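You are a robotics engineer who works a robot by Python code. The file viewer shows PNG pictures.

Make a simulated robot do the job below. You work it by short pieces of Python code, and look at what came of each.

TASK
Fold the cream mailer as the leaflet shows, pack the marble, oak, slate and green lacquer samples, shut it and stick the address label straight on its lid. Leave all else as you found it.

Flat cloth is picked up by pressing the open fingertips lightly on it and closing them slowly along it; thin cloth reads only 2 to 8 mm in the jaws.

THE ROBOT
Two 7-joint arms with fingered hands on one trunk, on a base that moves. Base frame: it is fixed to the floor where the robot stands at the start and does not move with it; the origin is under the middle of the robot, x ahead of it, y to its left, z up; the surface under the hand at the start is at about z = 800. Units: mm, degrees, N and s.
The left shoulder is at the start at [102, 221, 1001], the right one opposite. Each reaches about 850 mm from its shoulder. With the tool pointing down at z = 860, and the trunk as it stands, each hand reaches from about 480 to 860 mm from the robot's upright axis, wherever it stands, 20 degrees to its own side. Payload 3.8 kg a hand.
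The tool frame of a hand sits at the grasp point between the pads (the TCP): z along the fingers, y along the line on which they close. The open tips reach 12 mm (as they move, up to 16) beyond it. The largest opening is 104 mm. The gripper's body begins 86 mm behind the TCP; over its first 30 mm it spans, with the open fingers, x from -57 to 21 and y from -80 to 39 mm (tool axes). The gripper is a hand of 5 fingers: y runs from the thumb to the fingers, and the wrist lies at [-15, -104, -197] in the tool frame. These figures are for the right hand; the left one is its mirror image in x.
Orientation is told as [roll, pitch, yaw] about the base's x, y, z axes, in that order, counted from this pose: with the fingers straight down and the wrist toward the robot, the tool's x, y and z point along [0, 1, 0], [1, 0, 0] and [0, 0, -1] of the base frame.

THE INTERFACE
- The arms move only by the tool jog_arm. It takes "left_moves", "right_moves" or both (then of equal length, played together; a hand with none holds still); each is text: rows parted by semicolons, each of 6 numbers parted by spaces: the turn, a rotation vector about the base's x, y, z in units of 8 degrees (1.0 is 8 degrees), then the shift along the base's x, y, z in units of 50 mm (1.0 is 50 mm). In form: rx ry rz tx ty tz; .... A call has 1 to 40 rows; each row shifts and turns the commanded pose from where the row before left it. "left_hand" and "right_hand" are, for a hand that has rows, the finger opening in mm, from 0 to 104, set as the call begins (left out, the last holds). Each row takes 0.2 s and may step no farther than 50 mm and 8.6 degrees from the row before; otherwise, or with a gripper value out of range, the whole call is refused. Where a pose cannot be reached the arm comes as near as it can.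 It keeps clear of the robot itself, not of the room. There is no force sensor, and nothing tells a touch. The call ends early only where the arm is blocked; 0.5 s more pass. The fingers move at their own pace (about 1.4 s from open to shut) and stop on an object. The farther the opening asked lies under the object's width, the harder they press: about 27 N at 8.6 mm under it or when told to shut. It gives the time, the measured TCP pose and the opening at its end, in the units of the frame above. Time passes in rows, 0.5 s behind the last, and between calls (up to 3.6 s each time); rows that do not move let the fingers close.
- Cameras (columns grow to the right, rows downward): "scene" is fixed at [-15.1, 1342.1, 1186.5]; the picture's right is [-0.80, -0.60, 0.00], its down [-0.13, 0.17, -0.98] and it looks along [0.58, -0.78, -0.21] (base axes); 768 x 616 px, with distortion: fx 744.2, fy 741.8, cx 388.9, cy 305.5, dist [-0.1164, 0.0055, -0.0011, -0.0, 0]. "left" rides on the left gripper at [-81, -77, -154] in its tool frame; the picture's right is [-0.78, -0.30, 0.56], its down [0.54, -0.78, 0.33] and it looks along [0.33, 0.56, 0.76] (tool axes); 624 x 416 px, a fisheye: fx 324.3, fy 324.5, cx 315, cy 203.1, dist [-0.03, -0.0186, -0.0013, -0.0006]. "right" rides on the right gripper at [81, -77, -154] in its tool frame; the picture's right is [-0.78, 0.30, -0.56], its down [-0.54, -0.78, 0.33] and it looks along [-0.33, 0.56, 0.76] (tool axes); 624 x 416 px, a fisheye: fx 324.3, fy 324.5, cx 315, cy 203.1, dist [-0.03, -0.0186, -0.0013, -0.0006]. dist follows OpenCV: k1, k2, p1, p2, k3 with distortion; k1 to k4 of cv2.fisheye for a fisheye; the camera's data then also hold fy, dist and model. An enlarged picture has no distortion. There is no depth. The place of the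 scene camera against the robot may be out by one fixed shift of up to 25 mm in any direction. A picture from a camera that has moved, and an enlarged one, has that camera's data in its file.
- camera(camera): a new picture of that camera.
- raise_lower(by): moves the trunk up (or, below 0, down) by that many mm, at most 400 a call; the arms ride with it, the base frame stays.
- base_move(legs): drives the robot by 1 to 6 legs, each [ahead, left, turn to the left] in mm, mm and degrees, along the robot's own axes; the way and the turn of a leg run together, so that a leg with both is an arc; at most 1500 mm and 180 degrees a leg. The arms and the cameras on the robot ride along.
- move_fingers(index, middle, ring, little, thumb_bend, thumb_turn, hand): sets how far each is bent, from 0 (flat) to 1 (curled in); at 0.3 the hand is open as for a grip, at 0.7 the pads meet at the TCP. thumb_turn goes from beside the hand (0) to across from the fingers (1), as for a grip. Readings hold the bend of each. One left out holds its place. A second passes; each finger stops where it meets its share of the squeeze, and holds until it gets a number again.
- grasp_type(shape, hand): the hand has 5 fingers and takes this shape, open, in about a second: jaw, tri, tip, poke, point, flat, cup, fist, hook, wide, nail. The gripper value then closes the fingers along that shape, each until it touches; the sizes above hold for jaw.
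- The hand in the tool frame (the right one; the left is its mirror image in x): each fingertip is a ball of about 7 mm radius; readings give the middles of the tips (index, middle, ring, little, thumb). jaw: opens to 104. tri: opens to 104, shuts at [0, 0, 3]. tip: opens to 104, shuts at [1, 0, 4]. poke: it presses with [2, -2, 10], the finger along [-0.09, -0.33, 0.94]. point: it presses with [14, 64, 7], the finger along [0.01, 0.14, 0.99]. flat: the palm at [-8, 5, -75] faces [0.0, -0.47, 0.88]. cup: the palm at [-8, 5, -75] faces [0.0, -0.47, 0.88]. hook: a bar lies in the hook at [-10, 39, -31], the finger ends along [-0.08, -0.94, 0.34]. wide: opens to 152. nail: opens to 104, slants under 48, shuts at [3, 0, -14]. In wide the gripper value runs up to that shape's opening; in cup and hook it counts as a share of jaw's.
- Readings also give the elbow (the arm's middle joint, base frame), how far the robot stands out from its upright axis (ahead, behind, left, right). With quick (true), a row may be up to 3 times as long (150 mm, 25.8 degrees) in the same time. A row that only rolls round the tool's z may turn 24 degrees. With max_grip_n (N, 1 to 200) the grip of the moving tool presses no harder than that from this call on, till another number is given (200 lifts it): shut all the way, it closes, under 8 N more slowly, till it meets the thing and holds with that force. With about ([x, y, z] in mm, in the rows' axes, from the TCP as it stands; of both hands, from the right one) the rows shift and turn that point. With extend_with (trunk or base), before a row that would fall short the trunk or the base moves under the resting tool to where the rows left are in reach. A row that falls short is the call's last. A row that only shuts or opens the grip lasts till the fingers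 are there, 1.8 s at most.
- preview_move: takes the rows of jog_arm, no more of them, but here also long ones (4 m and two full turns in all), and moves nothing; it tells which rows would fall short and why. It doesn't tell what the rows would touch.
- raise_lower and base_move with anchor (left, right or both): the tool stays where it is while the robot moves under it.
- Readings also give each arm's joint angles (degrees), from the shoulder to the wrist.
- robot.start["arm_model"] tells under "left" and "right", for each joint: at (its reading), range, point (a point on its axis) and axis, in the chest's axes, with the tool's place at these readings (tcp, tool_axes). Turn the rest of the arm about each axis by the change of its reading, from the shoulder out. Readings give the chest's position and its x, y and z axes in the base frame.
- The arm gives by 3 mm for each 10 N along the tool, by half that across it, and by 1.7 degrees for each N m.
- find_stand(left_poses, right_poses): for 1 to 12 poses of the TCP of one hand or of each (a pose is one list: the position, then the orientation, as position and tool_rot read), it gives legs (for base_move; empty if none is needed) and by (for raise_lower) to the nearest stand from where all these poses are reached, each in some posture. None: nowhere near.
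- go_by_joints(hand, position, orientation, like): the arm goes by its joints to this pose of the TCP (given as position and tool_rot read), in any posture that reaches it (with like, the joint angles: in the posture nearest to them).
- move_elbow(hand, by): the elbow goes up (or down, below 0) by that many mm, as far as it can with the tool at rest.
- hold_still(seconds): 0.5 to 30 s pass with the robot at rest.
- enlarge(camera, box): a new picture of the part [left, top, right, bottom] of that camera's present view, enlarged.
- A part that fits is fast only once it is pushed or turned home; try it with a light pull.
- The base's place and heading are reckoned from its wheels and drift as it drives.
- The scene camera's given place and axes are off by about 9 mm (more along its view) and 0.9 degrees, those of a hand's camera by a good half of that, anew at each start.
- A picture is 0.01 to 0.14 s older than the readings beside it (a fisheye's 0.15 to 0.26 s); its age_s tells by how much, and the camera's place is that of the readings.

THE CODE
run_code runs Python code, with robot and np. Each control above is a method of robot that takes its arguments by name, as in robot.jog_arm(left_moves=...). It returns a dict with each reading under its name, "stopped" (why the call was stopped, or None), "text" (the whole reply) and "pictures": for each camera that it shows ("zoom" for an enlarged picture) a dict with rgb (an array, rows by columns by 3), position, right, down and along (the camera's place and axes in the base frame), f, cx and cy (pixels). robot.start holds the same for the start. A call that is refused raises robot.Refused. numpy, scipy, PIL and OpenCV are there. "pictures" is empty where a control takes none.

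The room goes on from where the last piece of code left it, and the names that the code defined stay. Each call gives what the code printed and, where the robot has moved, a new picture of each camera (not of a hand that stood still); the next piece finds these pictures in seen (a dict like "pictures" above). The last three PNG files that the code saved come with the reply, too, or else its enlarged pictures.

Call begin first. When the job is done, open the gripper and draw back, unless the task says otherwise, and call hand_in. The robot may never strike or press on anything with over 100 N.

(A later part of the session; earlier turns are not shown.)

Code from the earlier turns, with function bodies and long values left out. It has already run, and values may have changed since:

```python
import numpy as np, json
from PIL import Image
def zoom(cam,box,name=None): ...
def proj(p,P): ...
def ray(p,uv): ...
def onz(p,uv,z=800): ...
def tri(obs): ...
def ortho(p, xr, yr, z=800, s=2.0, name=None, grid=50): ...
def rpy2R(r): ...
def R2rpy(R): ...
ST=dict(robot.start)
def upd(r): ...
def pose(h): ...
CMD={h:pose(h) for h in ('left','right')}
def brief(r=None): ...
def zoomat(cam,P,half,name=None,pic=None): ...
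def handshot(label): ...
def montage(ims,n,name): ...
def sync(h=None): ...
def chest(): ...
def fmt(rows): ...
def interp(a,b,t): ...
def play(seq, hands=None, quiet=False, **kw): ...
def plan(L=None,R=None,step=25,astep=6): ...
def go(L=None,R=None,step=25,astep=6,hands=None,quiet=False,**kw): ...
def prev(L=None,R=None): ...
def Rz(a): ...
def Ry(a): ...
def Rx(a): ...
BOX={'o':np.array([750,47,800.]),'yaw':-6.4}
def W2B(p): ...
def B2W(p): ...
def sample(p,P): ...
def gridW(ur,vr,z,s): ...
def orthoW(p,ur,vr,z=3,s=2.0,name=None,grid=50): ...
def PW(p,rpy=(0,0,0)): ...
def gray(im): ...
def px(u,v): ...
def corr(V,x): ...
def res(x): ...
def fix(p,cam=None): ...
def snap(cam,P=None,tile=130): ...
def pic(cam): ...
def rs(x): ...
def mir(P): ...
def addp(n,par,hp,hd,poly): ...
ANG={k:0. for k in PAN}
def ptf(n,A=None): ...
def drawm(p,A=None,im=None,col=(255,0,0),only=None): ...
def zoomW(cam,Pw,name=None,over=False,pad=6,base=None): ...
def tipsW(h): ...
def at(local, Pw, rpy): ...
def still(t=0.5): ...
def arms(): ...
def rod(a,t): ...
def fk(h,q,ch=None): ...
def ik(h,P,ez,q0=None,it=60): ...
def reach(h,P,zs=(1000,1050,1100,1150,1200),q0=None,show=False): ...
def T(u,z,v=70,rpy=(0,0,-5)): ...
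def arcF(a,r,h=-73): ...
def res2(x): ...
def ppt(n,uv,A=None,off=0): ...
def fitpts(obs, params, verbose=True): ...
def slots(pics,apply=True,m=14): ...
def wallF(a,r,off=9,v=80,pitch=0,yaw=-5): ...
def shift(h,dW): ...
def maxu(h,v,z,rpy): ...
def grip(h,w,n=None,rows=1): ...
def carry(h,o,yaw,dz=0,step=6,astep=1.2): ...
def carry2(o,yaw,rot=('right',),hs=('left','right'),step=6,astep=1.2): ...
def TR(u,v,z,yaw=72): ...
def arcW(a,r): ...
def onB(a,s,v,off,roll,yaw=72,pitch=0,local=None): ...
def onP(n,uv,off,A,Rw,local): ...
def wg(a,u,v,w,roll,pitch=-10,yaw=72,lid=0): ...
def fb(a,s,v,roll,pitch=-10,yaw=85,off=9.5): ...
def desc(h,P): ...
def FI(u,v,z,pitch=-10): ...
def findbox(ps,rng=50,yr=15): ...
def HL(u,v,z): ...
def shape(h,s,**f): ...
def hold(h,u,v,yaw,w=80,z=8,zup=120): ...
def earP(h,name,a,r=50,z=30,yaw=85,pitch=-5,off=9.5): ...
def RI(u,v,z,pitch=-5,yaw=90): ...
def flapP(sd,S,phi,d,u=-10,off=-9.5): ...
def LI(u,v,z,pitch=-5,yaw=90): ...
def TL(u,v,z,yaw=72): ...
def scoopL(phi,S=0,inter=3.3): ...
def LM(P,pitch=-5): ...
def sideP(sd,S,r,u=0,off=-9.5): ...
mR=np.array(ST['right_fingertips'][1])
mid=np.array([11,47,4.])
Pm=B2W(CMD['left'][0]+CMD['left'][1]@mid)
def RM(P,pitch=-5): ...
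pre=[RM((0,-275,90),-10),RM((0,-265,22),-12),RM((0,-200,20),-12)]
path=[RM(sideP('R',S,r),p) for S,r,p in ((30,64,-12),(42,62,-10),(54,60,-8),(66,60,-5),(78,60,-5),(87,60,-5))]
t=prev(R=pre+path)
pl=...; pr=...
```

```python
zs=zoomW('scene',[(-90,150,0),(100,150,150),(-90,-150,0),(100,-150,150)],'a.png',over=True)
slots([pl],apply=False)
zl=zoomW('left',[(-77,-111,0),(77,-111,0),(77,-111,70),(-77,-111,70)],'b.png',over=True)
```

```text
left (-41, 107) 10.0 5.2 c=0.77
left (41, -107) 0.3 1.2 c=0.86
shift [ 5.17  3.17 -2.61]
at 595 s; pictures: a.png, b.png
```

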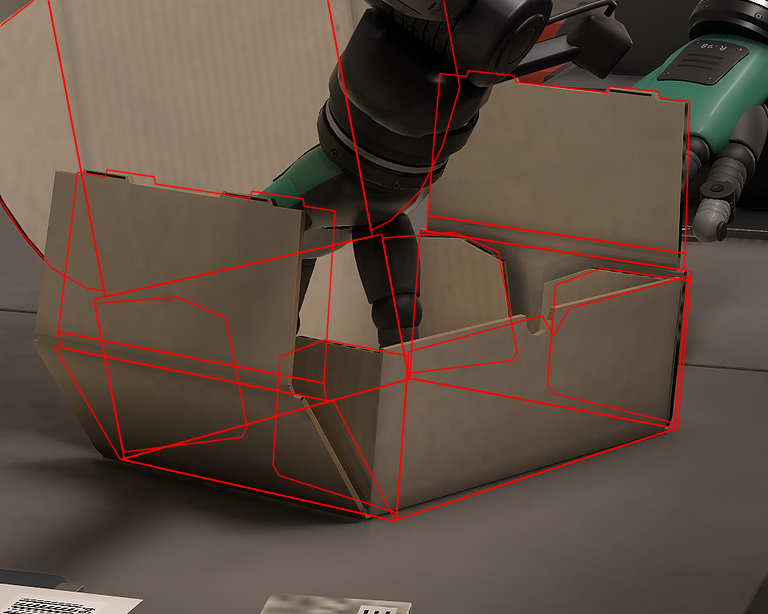

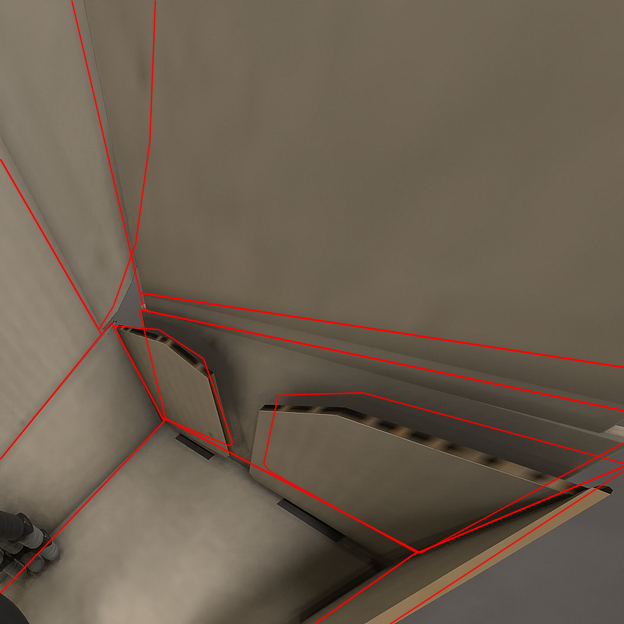

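```python
BOX.update(o=W2B([5.17,3.17,0]),yaw=BOX['yaw']-2.61); ANG.update(SR=88)
path=[RM(sideP('R',86,74))]+[RM(flapP('R',87,ph,d,0)) for ph,d in ((8,15),(18,32),(30,42),(45,45),(60,45),(72,45))]
go(R=path,step=6); print(tipsW('right'))
ANG.update(pR=35,iR=35)
zs=zoomW('scene',[(-90,50,0),(100,50,150),(-90,-150,0),(100,-150,150)],'a.png',over=True)
zl=zoomW('left',[(-77,-111,0),(77,-111,0),(77,-111,70),(-77,-111,70)],'b.png',over=True)
```

```text
t=599.7 stop=None
 l p=[703.8, 29.5, 817.7] rot=[0.1, 3.9, -20.2] w=79.6 err=[-1.1 -0.4  6.6] aerr=[-0.3 -1.1  0.1]
 r p=[643.2, -173.3, 883.8] rot=[0.2, -5.6, 79.1] w=0.0 err=[-0.7 -0.7  2.4] aerr=[ 0.6  0.1 -0. ]
[[-2.18928477e+01 -8.61526241e+01  1.18056389e+02]
 [ 9.56555348e-03 -7.25313898e+01  1.18411736e+02]
 [ 2.08015698e+01 -8.46962168e+01  1.16343031e+02]
 [ 4.49349962e+01 -1.06290750e+02  1.26400558e+02]
 [-5.12338025e+01 -1.26584184e+02  1.35997885e+02]]
at 600 s; pictures: scene, right, a.png, b.png
```

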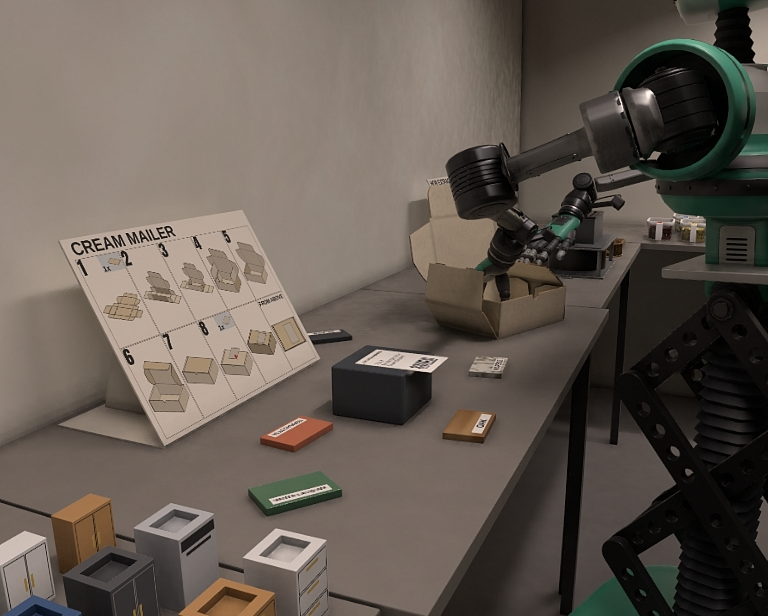

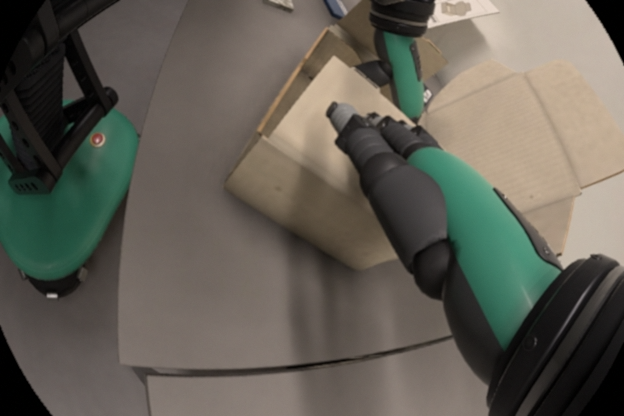

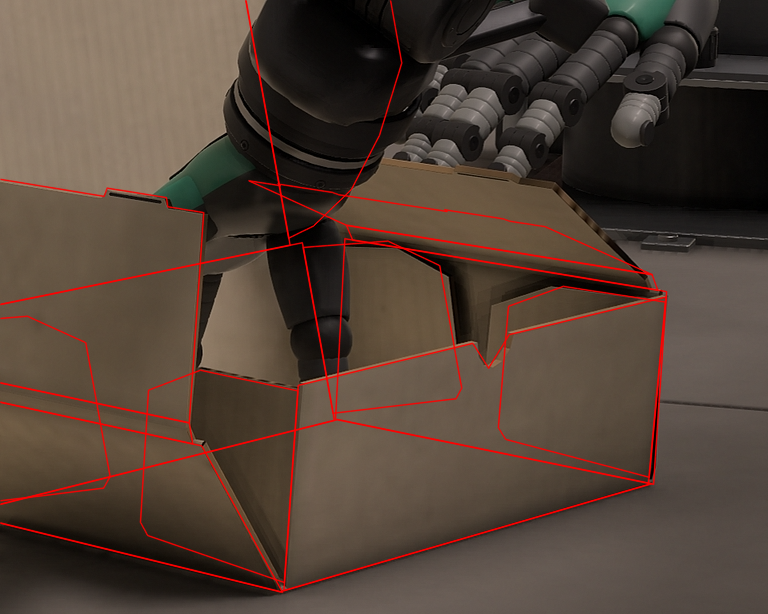

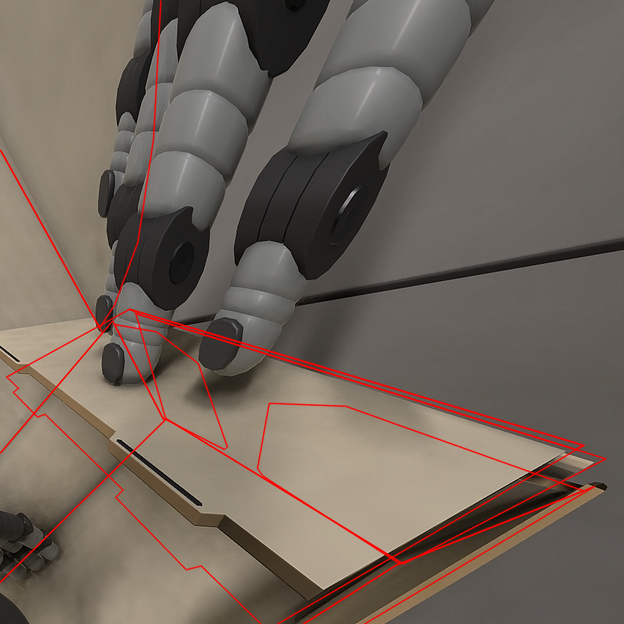

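```python
go(R=[RM(flapP('R',S,ph,45,0)) for S,ph in ((87,40),(75,25),(55,20),(40,18))]+[RM((0,-250,150))],step=10,quiet=True); still(0.5)
ANG.update(SR=53,pR=10,iR=10)
zs=zoomW('scene',[(-90,0,0),(100,0,150),(-90,-200,0),(100,-200,150)],'a.png',over=True)
go(R=PW((-5,-270,140),(0,-20,90)),quiet=True)
shape('right','jaw'); grip('right',60); still(.5); print(ST['right_fingertips']); sync('right')
def jawF(sd,P,pitch,W,u=-8):
    # pose with the fingertips' middle (v,z of P) in place
    sg=1 if sd=='L' else -1
    return at((0,W/2+7.5,4),(u,P[1],P[2]),(0,pitch,-90*sg))
path=[jawF('R',flapP('R',S,ph,42),-36,60) for S,ph in ((42,18),(55,20),(66,24),(77,28),(86,34),(88,46),(88,58))]
t=prev(R=path)
if 'every row' in t:
    go(R=path[:1],step=15,quiet=True); go(R=path[1:],step=6); print(tipsW('right'))
    ANG.update(SR=88,pR=29,iR=29)
    zs=zoomW('scene',[(-90,50,0),(100,50,150),(-90,-150,0),(100,-150,150)],'b.png',over=True)
    zl=zoomW('right',[(-77,-120,0),(77,-120,0),(77,-50,110),(-77,-50,110)],'c.png',over=True)
```

```text
right jaw [[5.9, 57.4, 2.9], [-10.6, 59.1, 4.4], [-28.9, 59.9, -0.1], [-42.7, 57.7, -19.8], [0.8, -59.4, 1.4]]
grip right 61.3 None
[[6.9, 37.3, 3.4], [-10.9, 37.1, 4.0], [-28.0, 38.2, 0.8], [-43.4, 40.3, -12.3], [0.2, -36.9, 3.2]]
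PREV 8 every row is in reach
right fingertips at the last pose, as now bent (base frame): [[658.0, -79.0, 916.0], [675.0, -82.0, 916.0], [691.0, -87.0, 920.0], [705.0, -95.0, 931.0], [652.0, -139.0, 874.0]]
t=618.8 stop=None
 l p=[703.9, 29.3, 818.9] rot=[0.1, 3.8, -20.3] w=80.3 err=[-1.  -0.6  7.8] aerr=[-0.3 -1.2 -0. ]
 r p=[655.8, -111.9, 897.2] rot=[0.2, -36.1, 79.1] w=60.8 err=[-2.7 -0.6  0.1] aerr=[0.1 0.1 0.1]
[[ -17.42895041  -84.15259275  116.4493361 ]
 [   0.36894061  -83.93149605  115.79650253]
 [  17.47960365  -84.90009791  118.98194137]
 [  32.92273545  -90.89651895  130.76042239]
 [ -10.75336498 -144.21229296   72.87366662]]
at 619 s; pictures: scene, right, a.png, b.png, c.png
```

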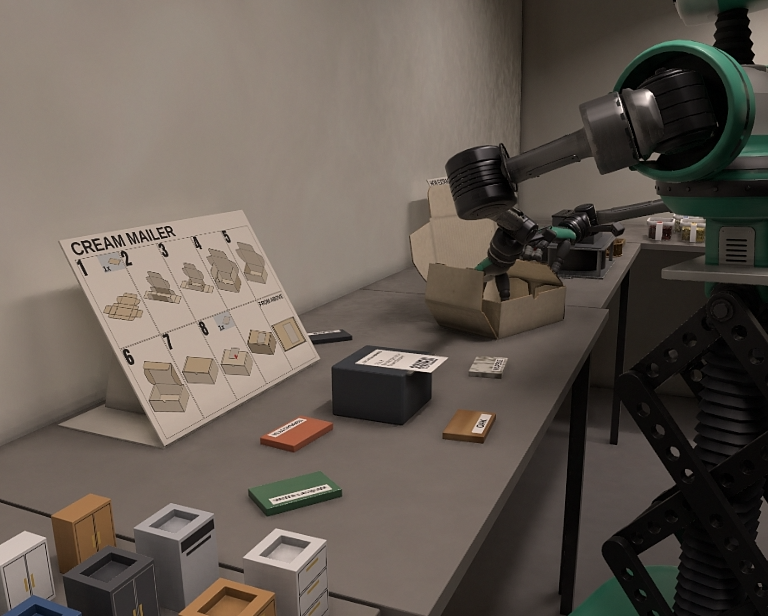

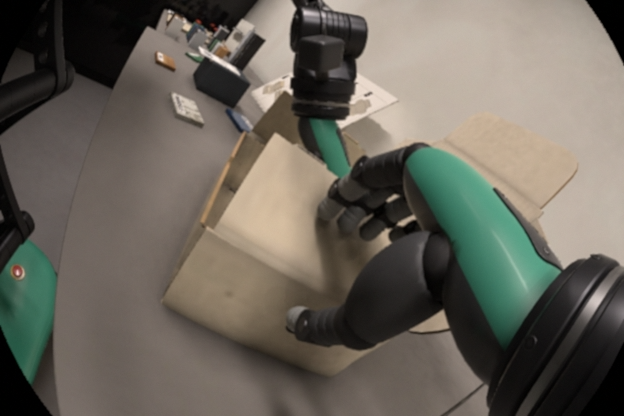

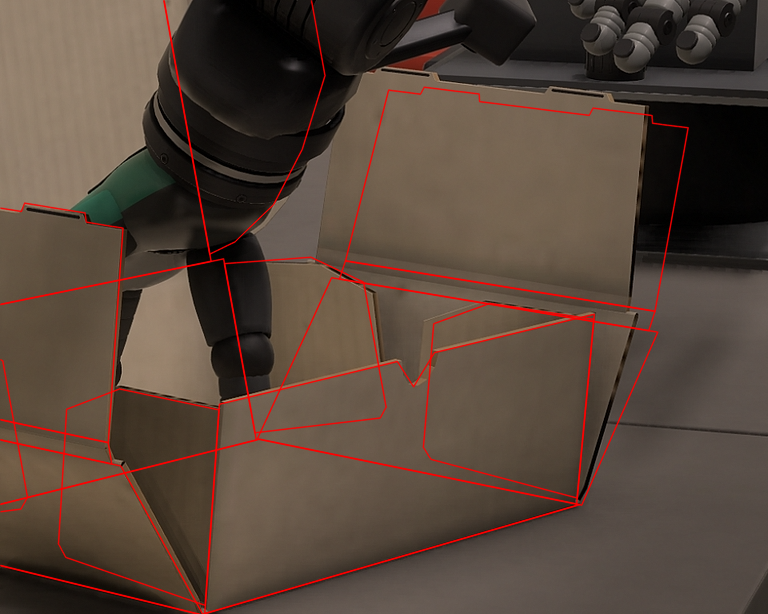

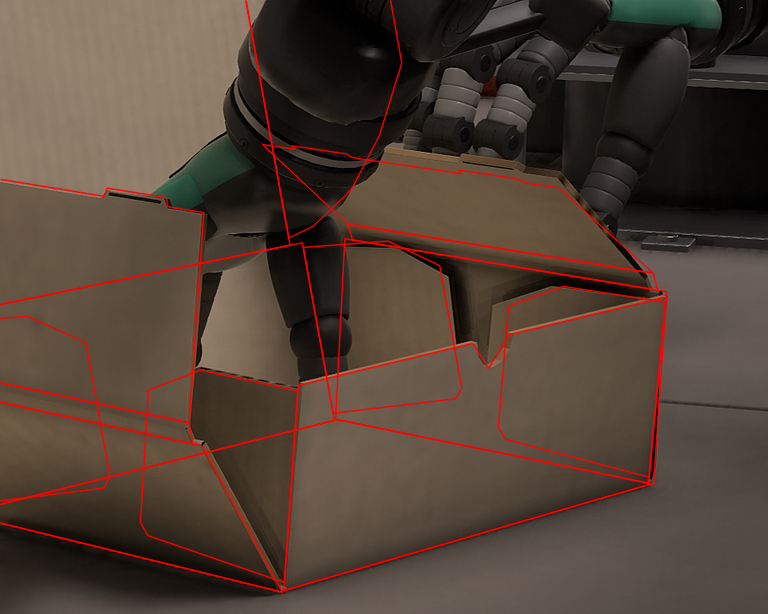

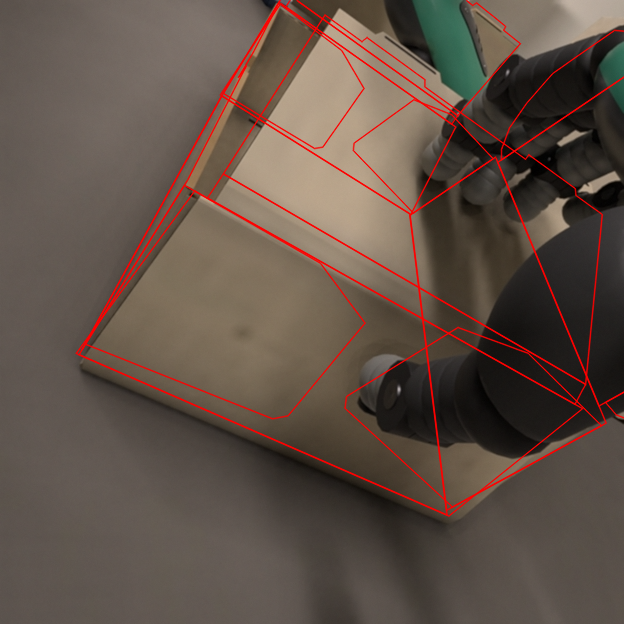

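```python
Pm=B2W(CMD['left'][0]+CMD['left'][1]@mid)
go(at(mid,Pm+[-2,0,0],(0,0,-12)),step=2,astep=2,quiet=True)
grip('left',58); print(tipsW('left'))
def rollpose(sd,psi,d,zt,u=-8,wt=-9.0):
    sg=1 if sd=='L' else -1; ps=np.radians(psi); p=np.radians((90+psi)/2)
    Fp=np.array([8*np.sin(p),77.5+8*np.cos(p)])+d*np.array([np.cos(ps),-np.sin(ps)])+9*np.array([np.sin(ps),np.cos(ps)])
    Th=np.array([wt,zt]); D=Fp-Th; W=np.linalg.norm(D)-15; pitch=-np.degrees(np.arctan2(D[1],D[0])); M=(Fp+Th)/2
    return at((0,0,3.5),(u,sg*(113-M[0]),M[1]),(0,pitch,-90*sg)),W,pitch
RS=[(0,42,48),(14,42,48),(26,42,47),(37,43,46),(47,43,44),(56,44,42),(64,44,40),(72,45,38),(80,45,36),(88,45,35)]
for x in RS: print(x,np.round(rollpose('R',*x)[1:],1))
go(R=[jawF('R',flapP('R',89,ph,42),-36,60) for ph in (68,78)],step=5,quiet=True)
for x in RS[:5]:
    P,W,pt=rollpose('R',*x); r=go(R=P,step=5,astep=3.5,hands={'right':float(W)},quiet=True,max_grip_n=200)
    print(x,round(W),ST['right_grip_width'],np.round(tipsW('right')[[0,1,4]][:,1:]).tolist())
ANG.update(SR=90,pR=68,iR=68,B=84)
zs=zoomW('scene',[(-90,50,0),(100,50,150),(-90,-150,0),(100,-150,150)],'b.png',over=True)
zl=zoomW('left',[(-77,-111,0),(77,-111,0),(77,-111,90),(-77,-111,90)],'a.png',over=True)
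```

```text
grip left 66.9 None
[[ 44.14701678  19.44452028  10.77026522]
 [ 49.03698523  36.29891969  11.96919353]
 [ 50.66123847  53.203453    14.8481786 ]
 [ 53.46262065  66.64966155  27.32061756]
 [-34.35698941  42.32598863  11.37806364]]
(0, 42, 48) [ 56.8 -37.9]
(14, 42, 48) [ 51.9 -29.5]
(26, 42, 47) [ 47.5 -23. ]
(37, 43, 46) [ 43.3 -16.3]
(47, 43, 44) [ 38.5 -12. ]
(56, 44, 42) [34.1 -7.5]
(64, 44, 40) [29.3 -4.8]
(72, 45, 38) [24.4 -1.1]
(80, 45, 36) [18.7  0.9]
(88, 45, 35) [12.6  4.2]
(0, 42, 48) 57 56.5 [[-68.0, 91.0], [-66.0, 92.0], [-123.0, 48.0]]
(14, 42, 48) 52 48.7 [[-68.0, 80.0], [-66.0, 81.0], [-123.0, 50.0]]
(26, 42, 47) 47 47.1 [[-68.0, 73.0], [-66.0, 75.0], [-124.0, 50.0]]
(37, 43, 46) 43 42.2 [[-67.0, 63.0], [-66.0, 64.0], [-121.0, 49.0]]
(47, 43, 44) 39 39.6 [[-72.0, 57.0], [-71.0, 59.0], [-122.0, 49.0]]
at 627 s; pictures: scene, right, left, b.png, a.png
```

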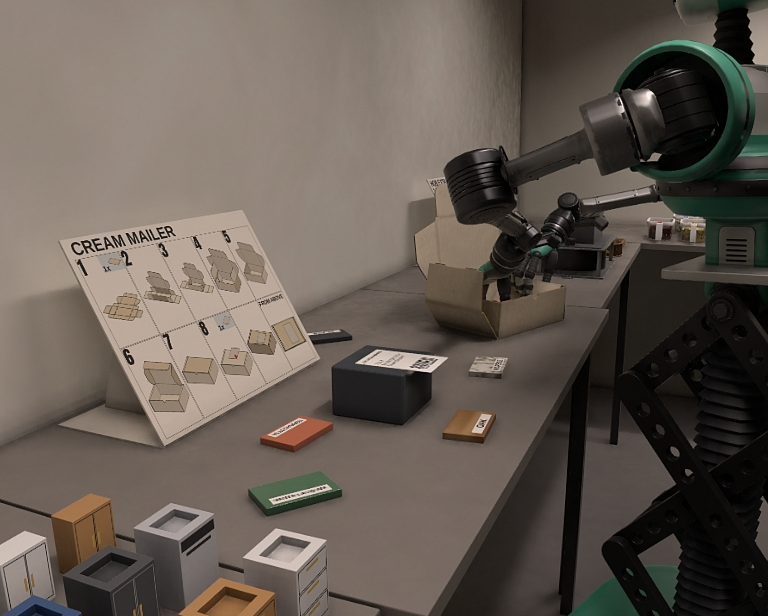

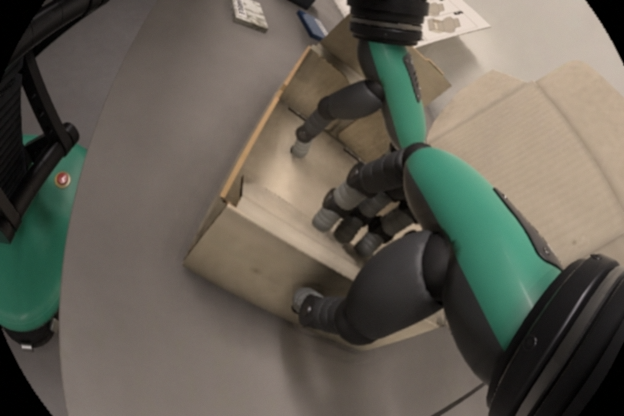

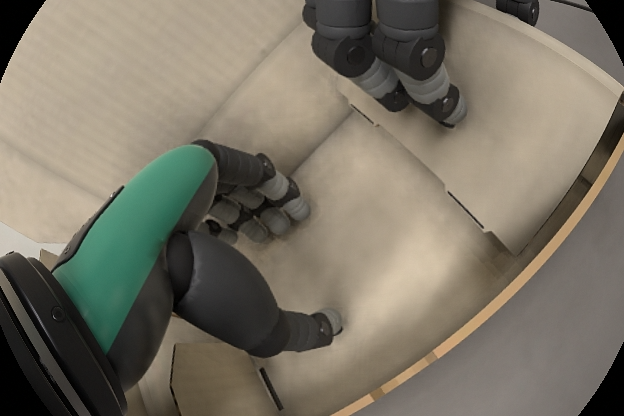

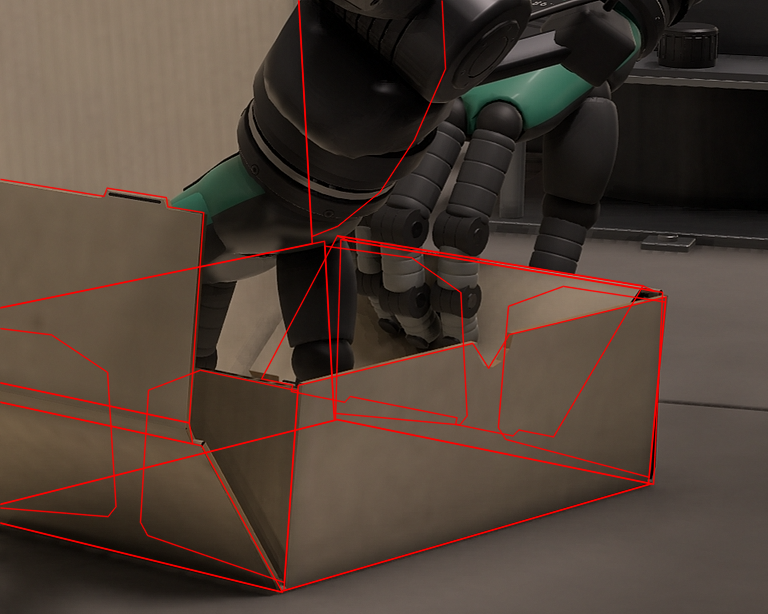

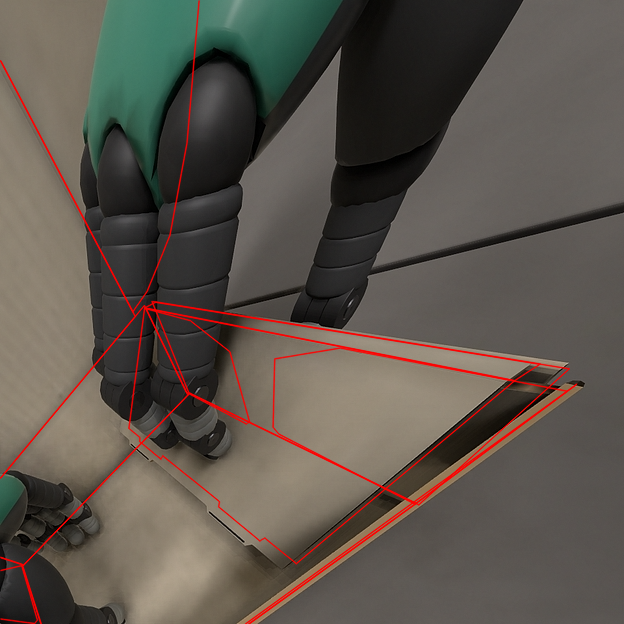

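```python
for x in RS[5:]:
    P,W,pt=rollpose('R',*x); r=go(R=P,step=5,astep=3.5,hands={'right':float(W)},quiet=True)
    print(x,round(W),ST['right_grip_width'],np.round(tipsW('right')[[0,1,4]][:,1:]).tolist())
still(0.5); print(ST['right_grip_width'])
ANG.update(SR=90,pR=88,iR=88,B=84)
zl=zoomW('left',[(-77,-111,0),(77,-111,0),(77,-111,30),(-77,-111,30)],'a.png')
zs=zoomW('scene',[(-90,50,0),(100,50,150),(-90,-150,0),(100,-150,150)],'b.png',over=True)
zr=zoomW('right',[(-77,-111,0),(77,-111,0),(77,-100,80),(-77,-100,80)],'c.png')
```

```text
(56, 44, 42) 34 35.4 [[-76.0, 48.0], [-73.0, 49.0], [-121.0, 44.0]]
(64, 44, 40) 29 29.9 [[-83.0, 47.0], [-83.0, 47.0], [-121.0, 45.0]]
(72, 45, 38) 24 25.1 [[-91.0, 41.0], [-90.0, 41.0], [-122.0, 42.0]]
(80, 45, 36) 19 21.3 [[-93.0, 39.0], [-92.0, 40.0], [-121.0, 43.0]]
(88, 45, 35) 13 18.2 [[-94.0, 38.0], [-94.0, 38.0], [-119.0, 40.0]]
18.2
at 632 s; pictures: scene, right, a.png, b.png, c.png
```

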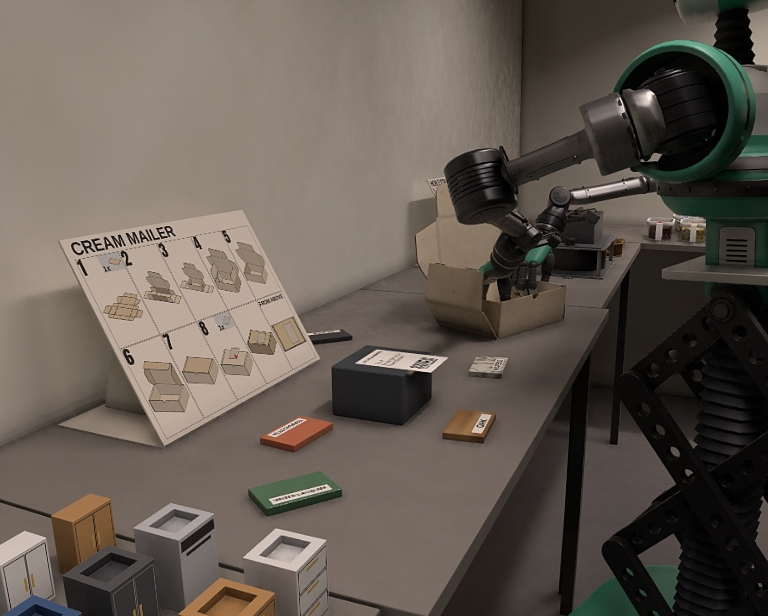

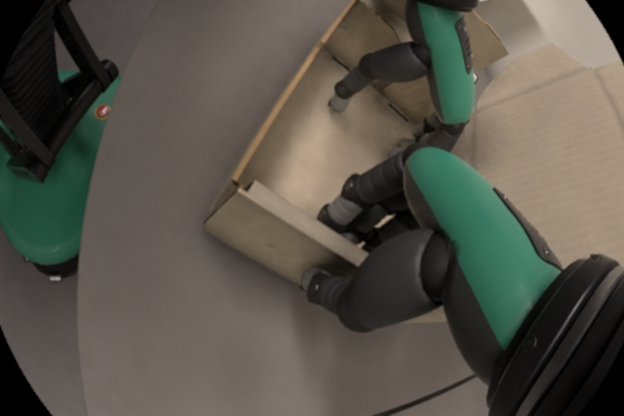

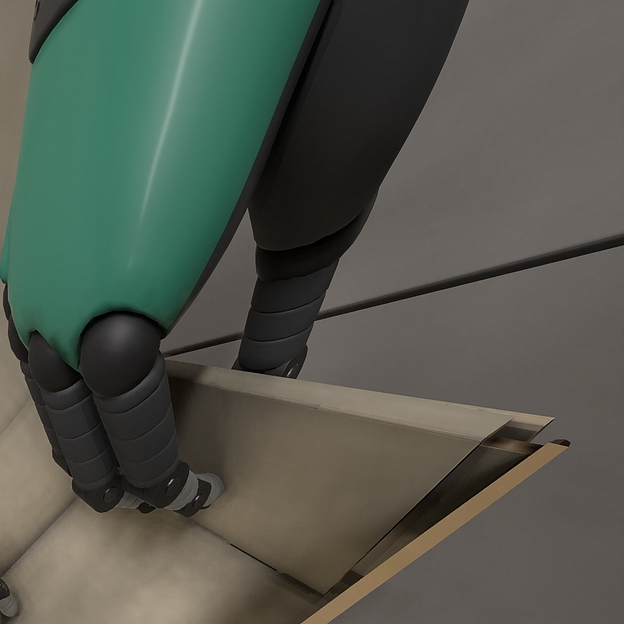

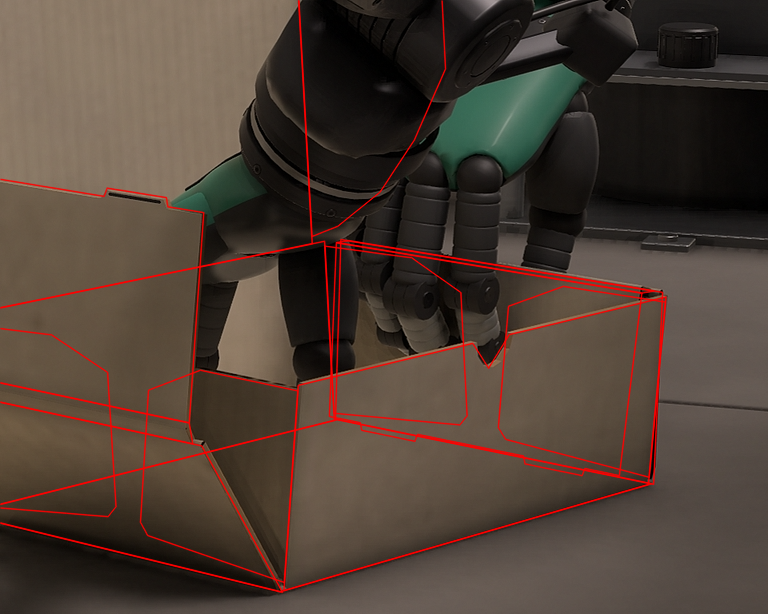

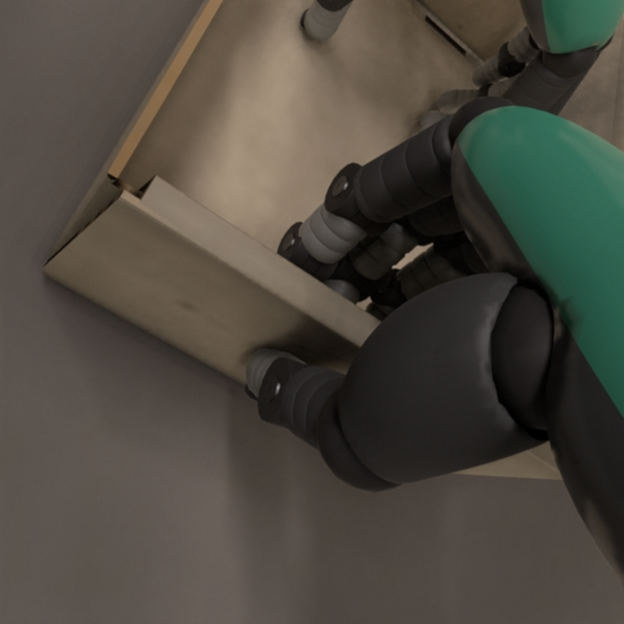

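```python
grip('right',8,rows=3); print(np.round(tipsW('right')[[0,1,2,4]],1).tolist())
zl=zoomW('left',[(-70,-105,0),(0,-105,0),(0,-105,20)],'a.png')
zr=zoomW('right',[(-77,-111,0),(77,-111,0),(77,-100,80),(-77,-100,80)],'c.png')
```

```text
grip right 13.6 None
[[-13.5, -98.6, 38.2], [2.2, -97.7, 39.1], [18.0, -98.4, 41.1], [-8.5, -117.5, 41.1]]
at 633 s; pictures: scene, right, a.png, c.png
```

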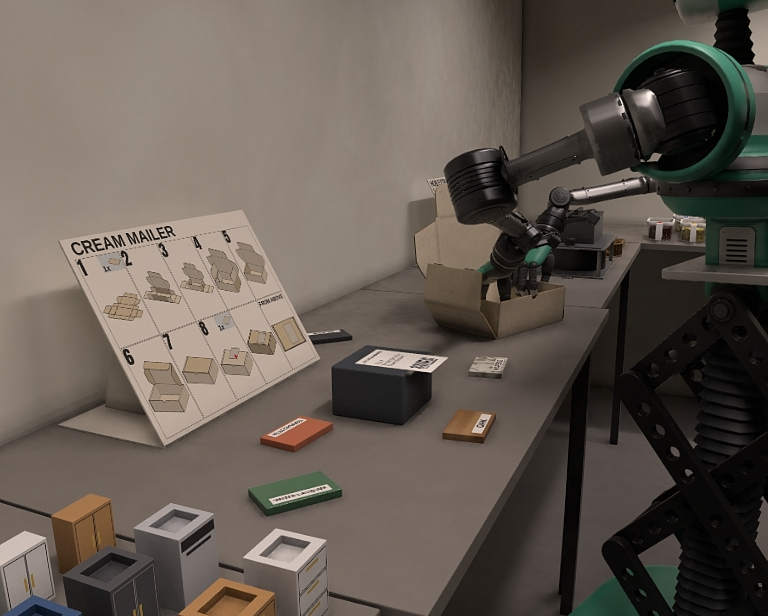

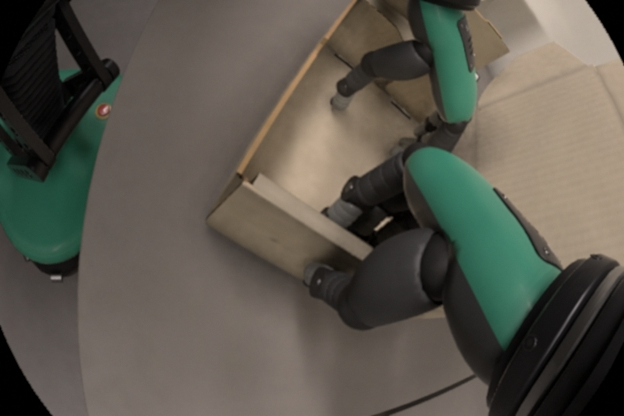

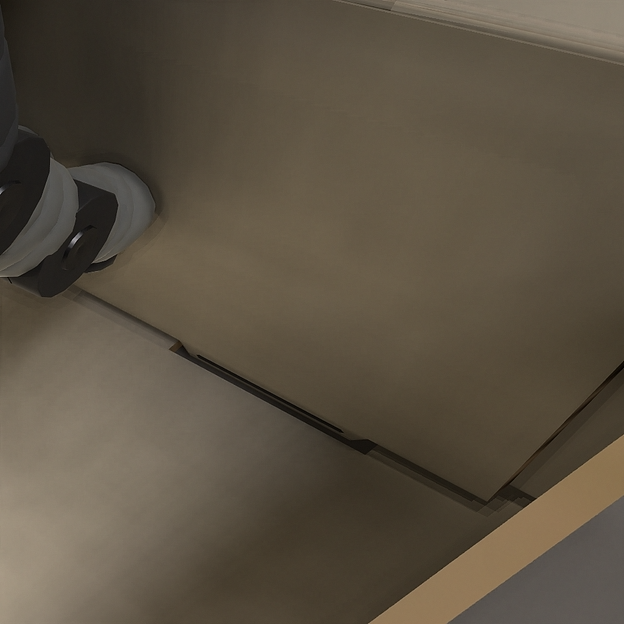

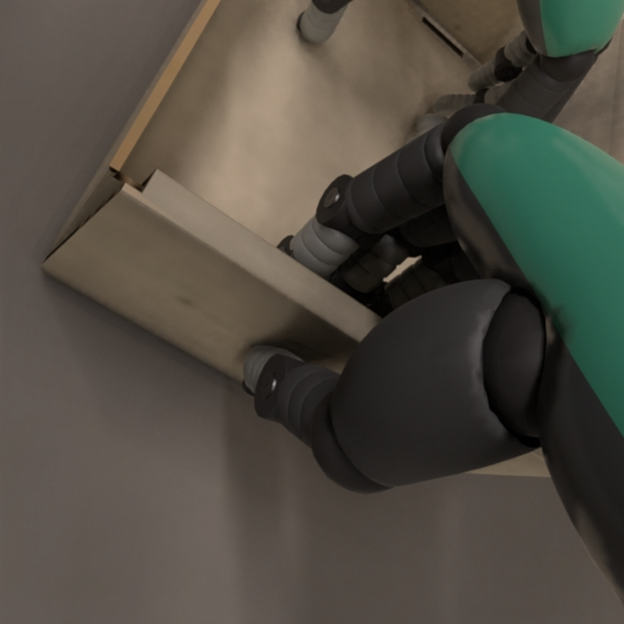

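```python
grip('right',20,rows=2); grip('right',45,rows=2); still(1.5)
zl=zoomW('left',[(-70,-105,0),(0,-105,0),(0,-105,20)],'a.png')
zr=zoomW('right',[(-77,-111,0),(77,-111,0),(77,-100,80),(-77,-100,80)],'c.png')
```

```text
grip right 19.7 None
grip right 44.4 None
at 637 s; pictures: scene, right, a.png, c.png
```

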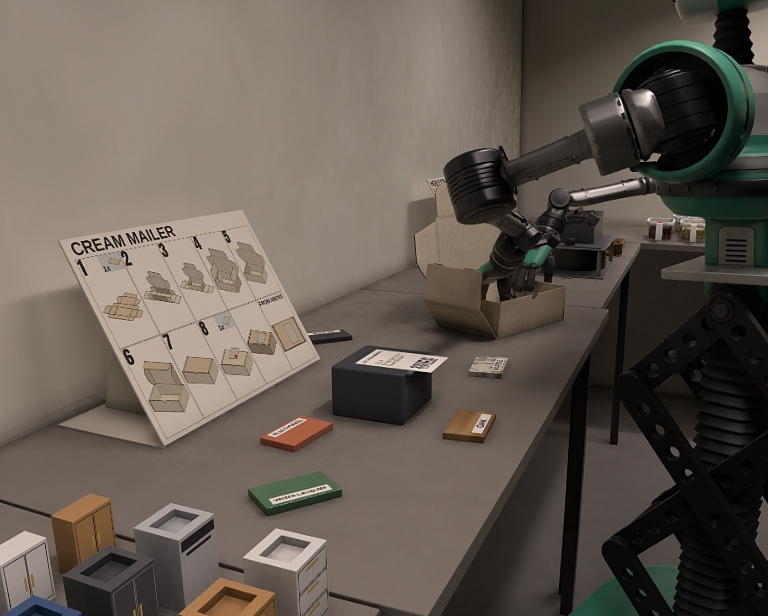

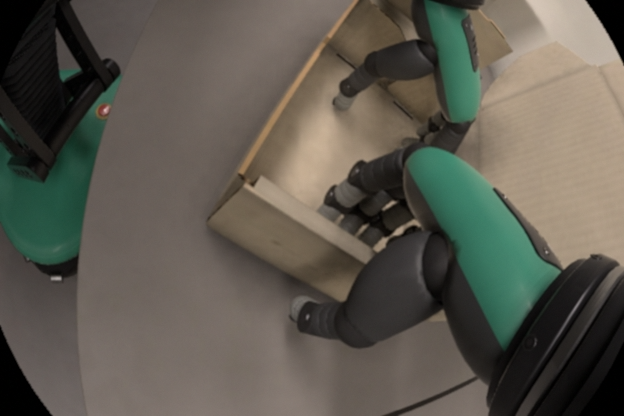

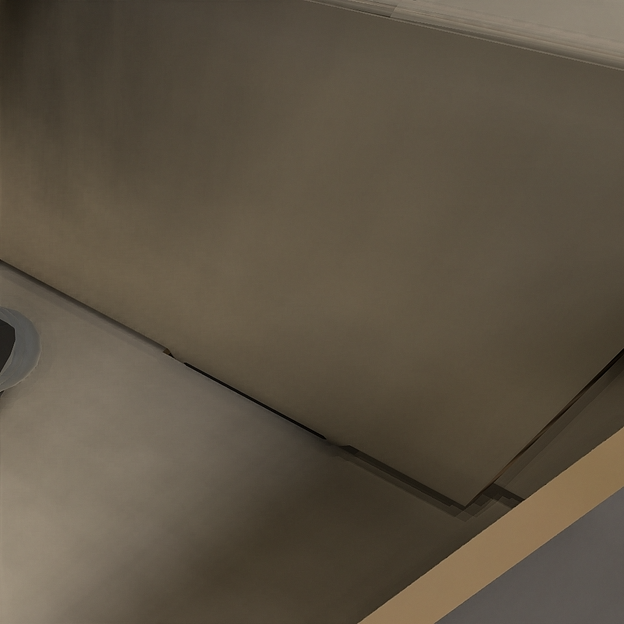

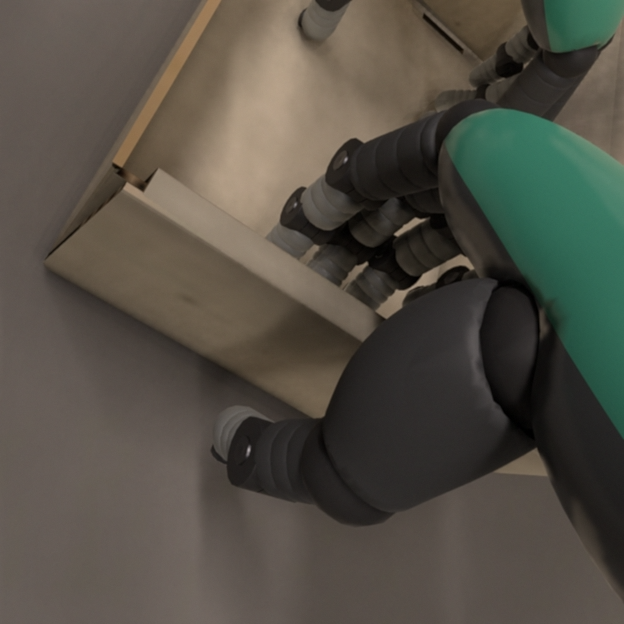

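```python
ANG.update(SR=90,pR=90,iR=88)
go(shift('left',(0,0,16)),shift('right',(0,0,70)),step=8,quiet=True); sync()
go([shift('left',(-8,0,130)),PW((-20,120,220),(0,0,-45)),PW((-5,290,170),(0,-20,-90))],[shift('right',(0,-30,40)),PW((-20,-110,160),(0,0,60)),PW((-15,-50,150),(0,0,25))],quiet=True,hands={'left':60,'right':70}); still(); sync()
pl,pr=snap('left'),snap('right'); slots([pr],apply=False); Image.fromarray(np.hstack([drawm(pl),drawm(pr)])).save('c.png')
zs=zoomW('scene',[(-90,170,0),(130,150,300),(-90,-150,0),(100,-150,150)],'b.png',over=True)
```

```text
right (41, 107) 1.0 1.8 c=0.82
too few slots
at 645 s; pictures: scene, right, left, c.png, b.png
```

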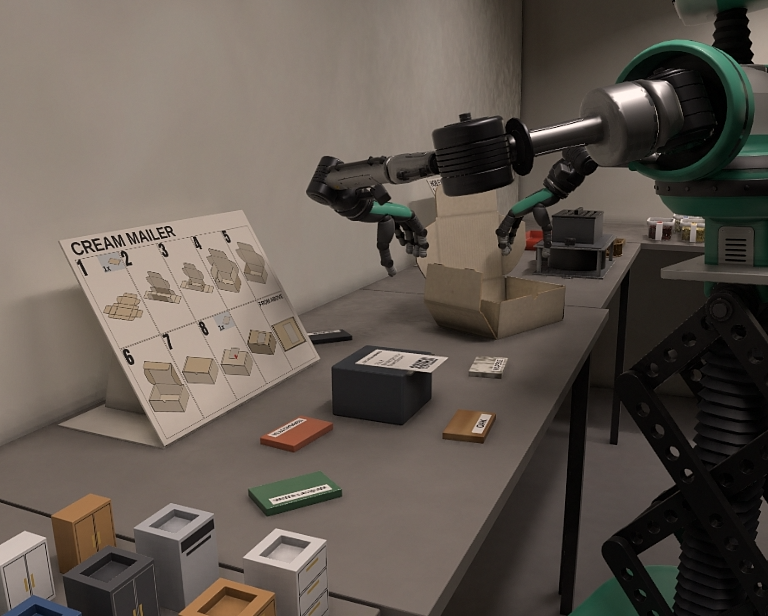

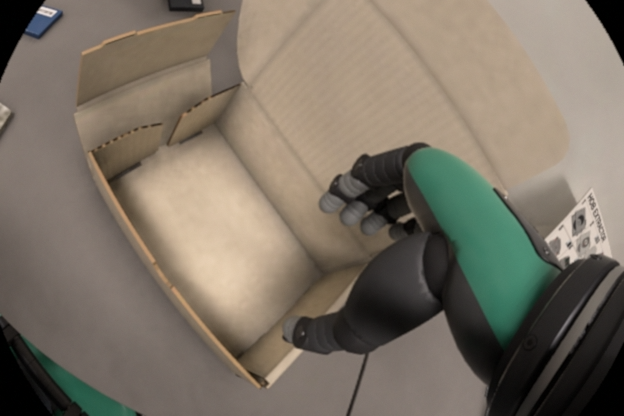

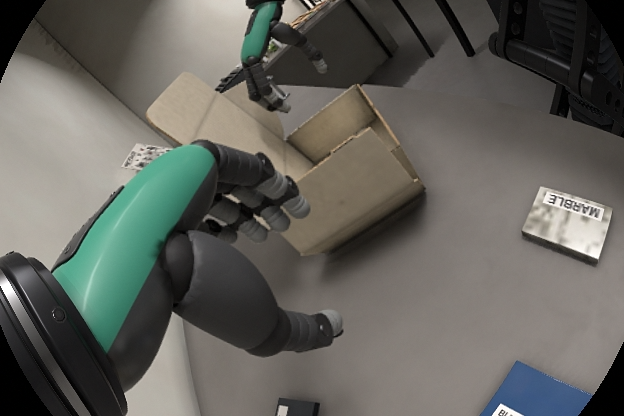

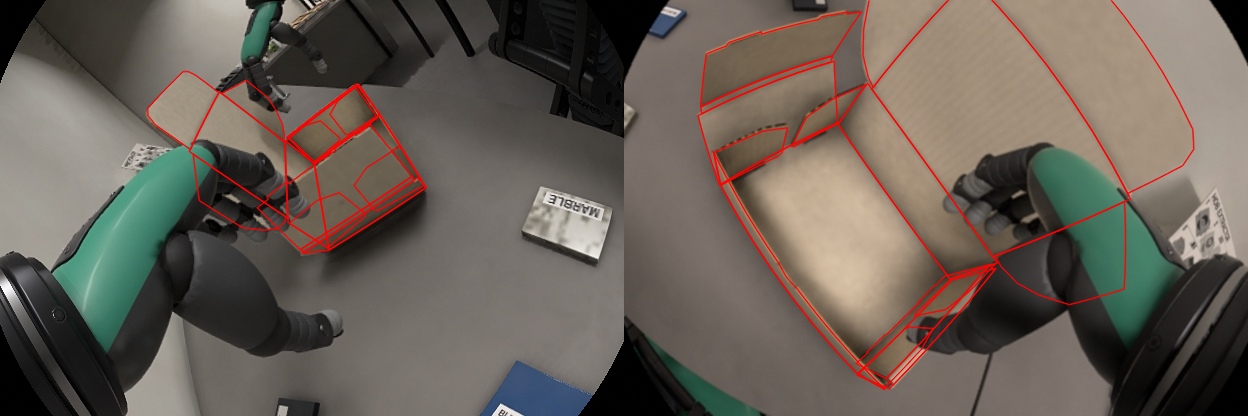

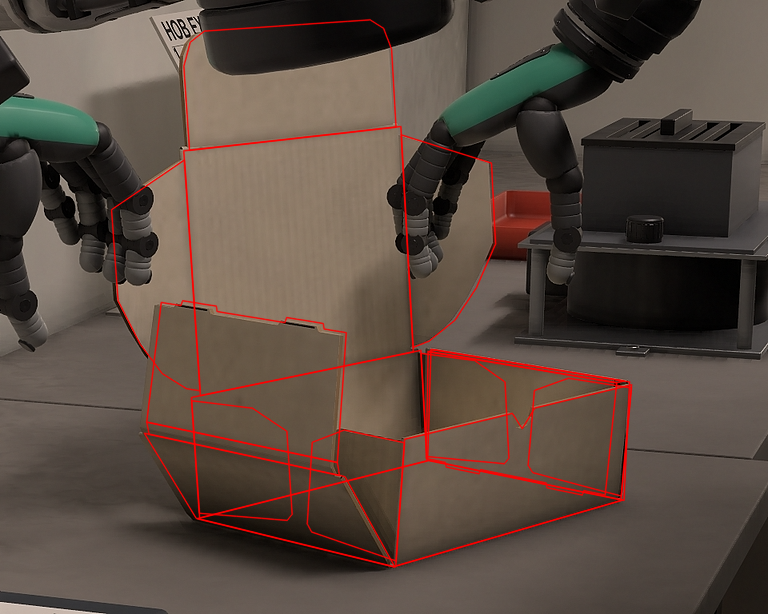

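```python
import inspect
print(RS); print(BOX); print(ANG)
brief()
```

```text
[(0, 42, 48), (14, 42, 48), (26, 42, 47), (37, 43, 46), (47, 43, 44), (56, 44, 42), (64, 44, 40), (72, 45, 38), (80, 45, 36), (88, 45, 35)]
{'o': array([6.88082216e+02, 3.06885037e-01, 8.00000000e+02]), 'yaw': np.float64(-10.876081354212486)}
{'floor': 0.0, 'F': 87, 'B': 84, 'lid': 0, 'tuck': 0.0, 'eBL': 94, 'eFL': 94, 'wL': 0.5615629570413627, 'SL': 53, 'pL': 22, 'iL': 22, 'eBR': 94, 'eFR': 90, 'wR': 24.648996550759676, 'SR': 90, 'pR': 90, 'iR': 88}
t=645.1 stop=None
 l p=[737.5, 286.9, 969.5] rot=[0.1, -19.8, -101.0] w=59.6 err=[0. 0. 0.] aerr=[0. 0. 0.]
 r p=[662.5, -45.9, 951.4] rot=[0.4, 0.0, 13.8] w=70.5 err=[0. 0. 0.] aerr=[0. 0. 0.]
at 645 s; pictures: none, as the robot has not moved
```

```python
pts=[(u,v,z) for u in(-90,200) for v in (-150,260) for z in (0,110)]
zoomW('scene',pts,'a.png',over=True)
zoomW('left',pts,'b.png',over=True)
zoomW('right',pts,'c.png',over=True)
```

```text
at 645 s; pictures: a.png, b.png, c.png
```

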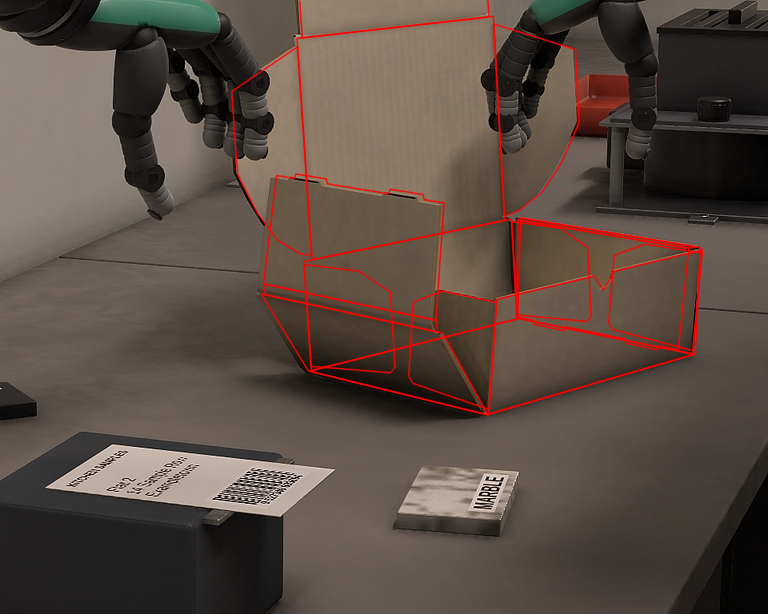

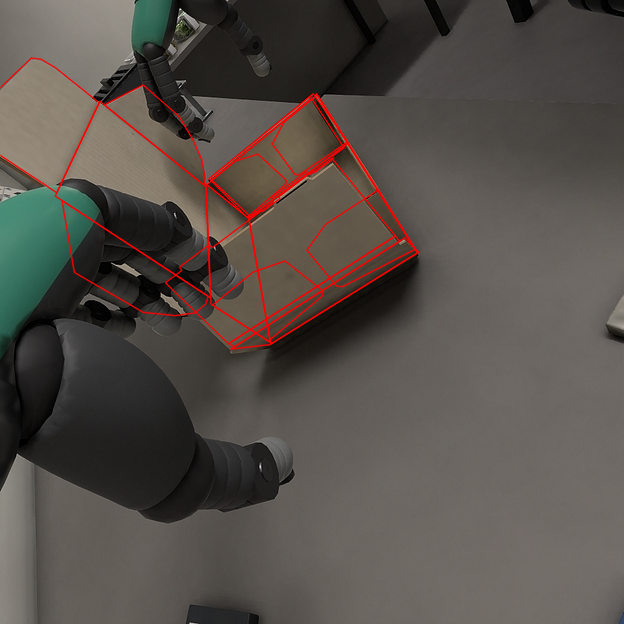

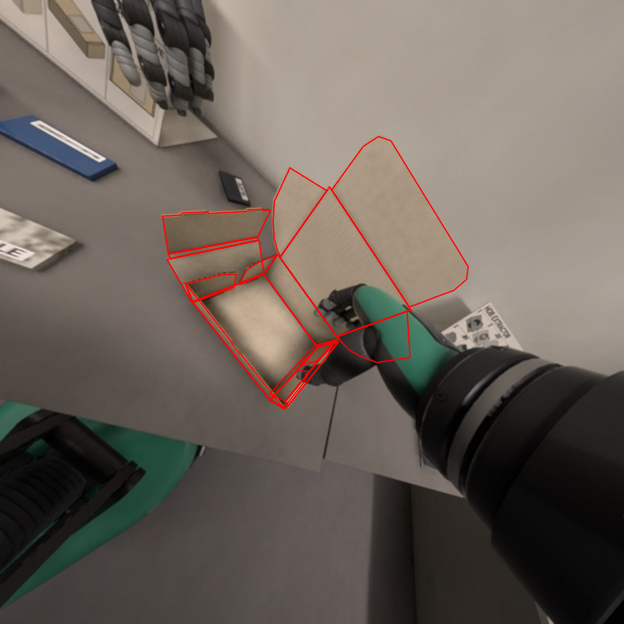

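```python
sync('left'); sync('right')
hold('right',-10,-40,40,w=70,z=7)
path=[jawF('L',flapP('L',S,ph,42),-36,60) for S,ph in ((38,42),(46,43),(55,44),(66,46),(77,48),(86,52),(88,58),(89,68),(89,78))]
for P in path: print(np.round(B2W(P[0]),1))
rp=[rollpose('L',*x) for x in RS]
for P,W,pt in rp: print(np.round(B2W(P[0]),1),round(W,1),round(pt,1))
pre=(path[0][0]+np.array([0,0,40]),path[0][1])
print(prev(L=[pre]+path+[r[0] for r in rp])[:600])
```

```text
hold right [ -7.8 -38.2  14.3]
[ -8.  226.3  76.1]
[ -8.  211.8  86.6]
[ -8.  193.9  95.7]
[ -8.  169.8 102.6]
[ -8.  145.  104.5]
[ -8.  123.1 101.1]
[ -8.  115.2  97.1]
[ -8.  107.7  90.5]
[ -8.  103.3  83.7]
[-8.  95.8 72.8] 56.8 -37.9
[-8.  94.6 67.5] 51.9 -29.5
[-8.  94.6 62.4] 47.5 -23.0
[-8.  95.  57.5] 43.3 -16.3
[-8.  96.6 53. ] 38.5 -12.0
[-8.  98.1 48.7] 34.1 -7.5
[ -8.  100.2  45.3] 29.3 -4.8
[ -8.  102.4  41.9] 24.4 -1.1
[ -8.  105.1  39.2] 18.7 0.9
[ -8.  108.   37.5] 12.6 4.2
PREV 21 every row is in reach
left fingertips at the last pose, as now bent (base frame): [[688.0, 72.0, 831.0], [705.0, 69.0, 831.0], [721.0, 65.0, 835.0], [734.0, 59.0, 848.0], [708.0, 144.0, 837.0]]
every row is in reach
left fingertips at the last pose, as now bent (base frame): [[688.0, 72.0, 831.0], [705.0, 69.0, 831.0], [721.0, 65.0, 835.0], [734.0, 59.0, 848.0], [708.0, 144.0, 837.0]]
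at 649 s; pictures: scene, right
```

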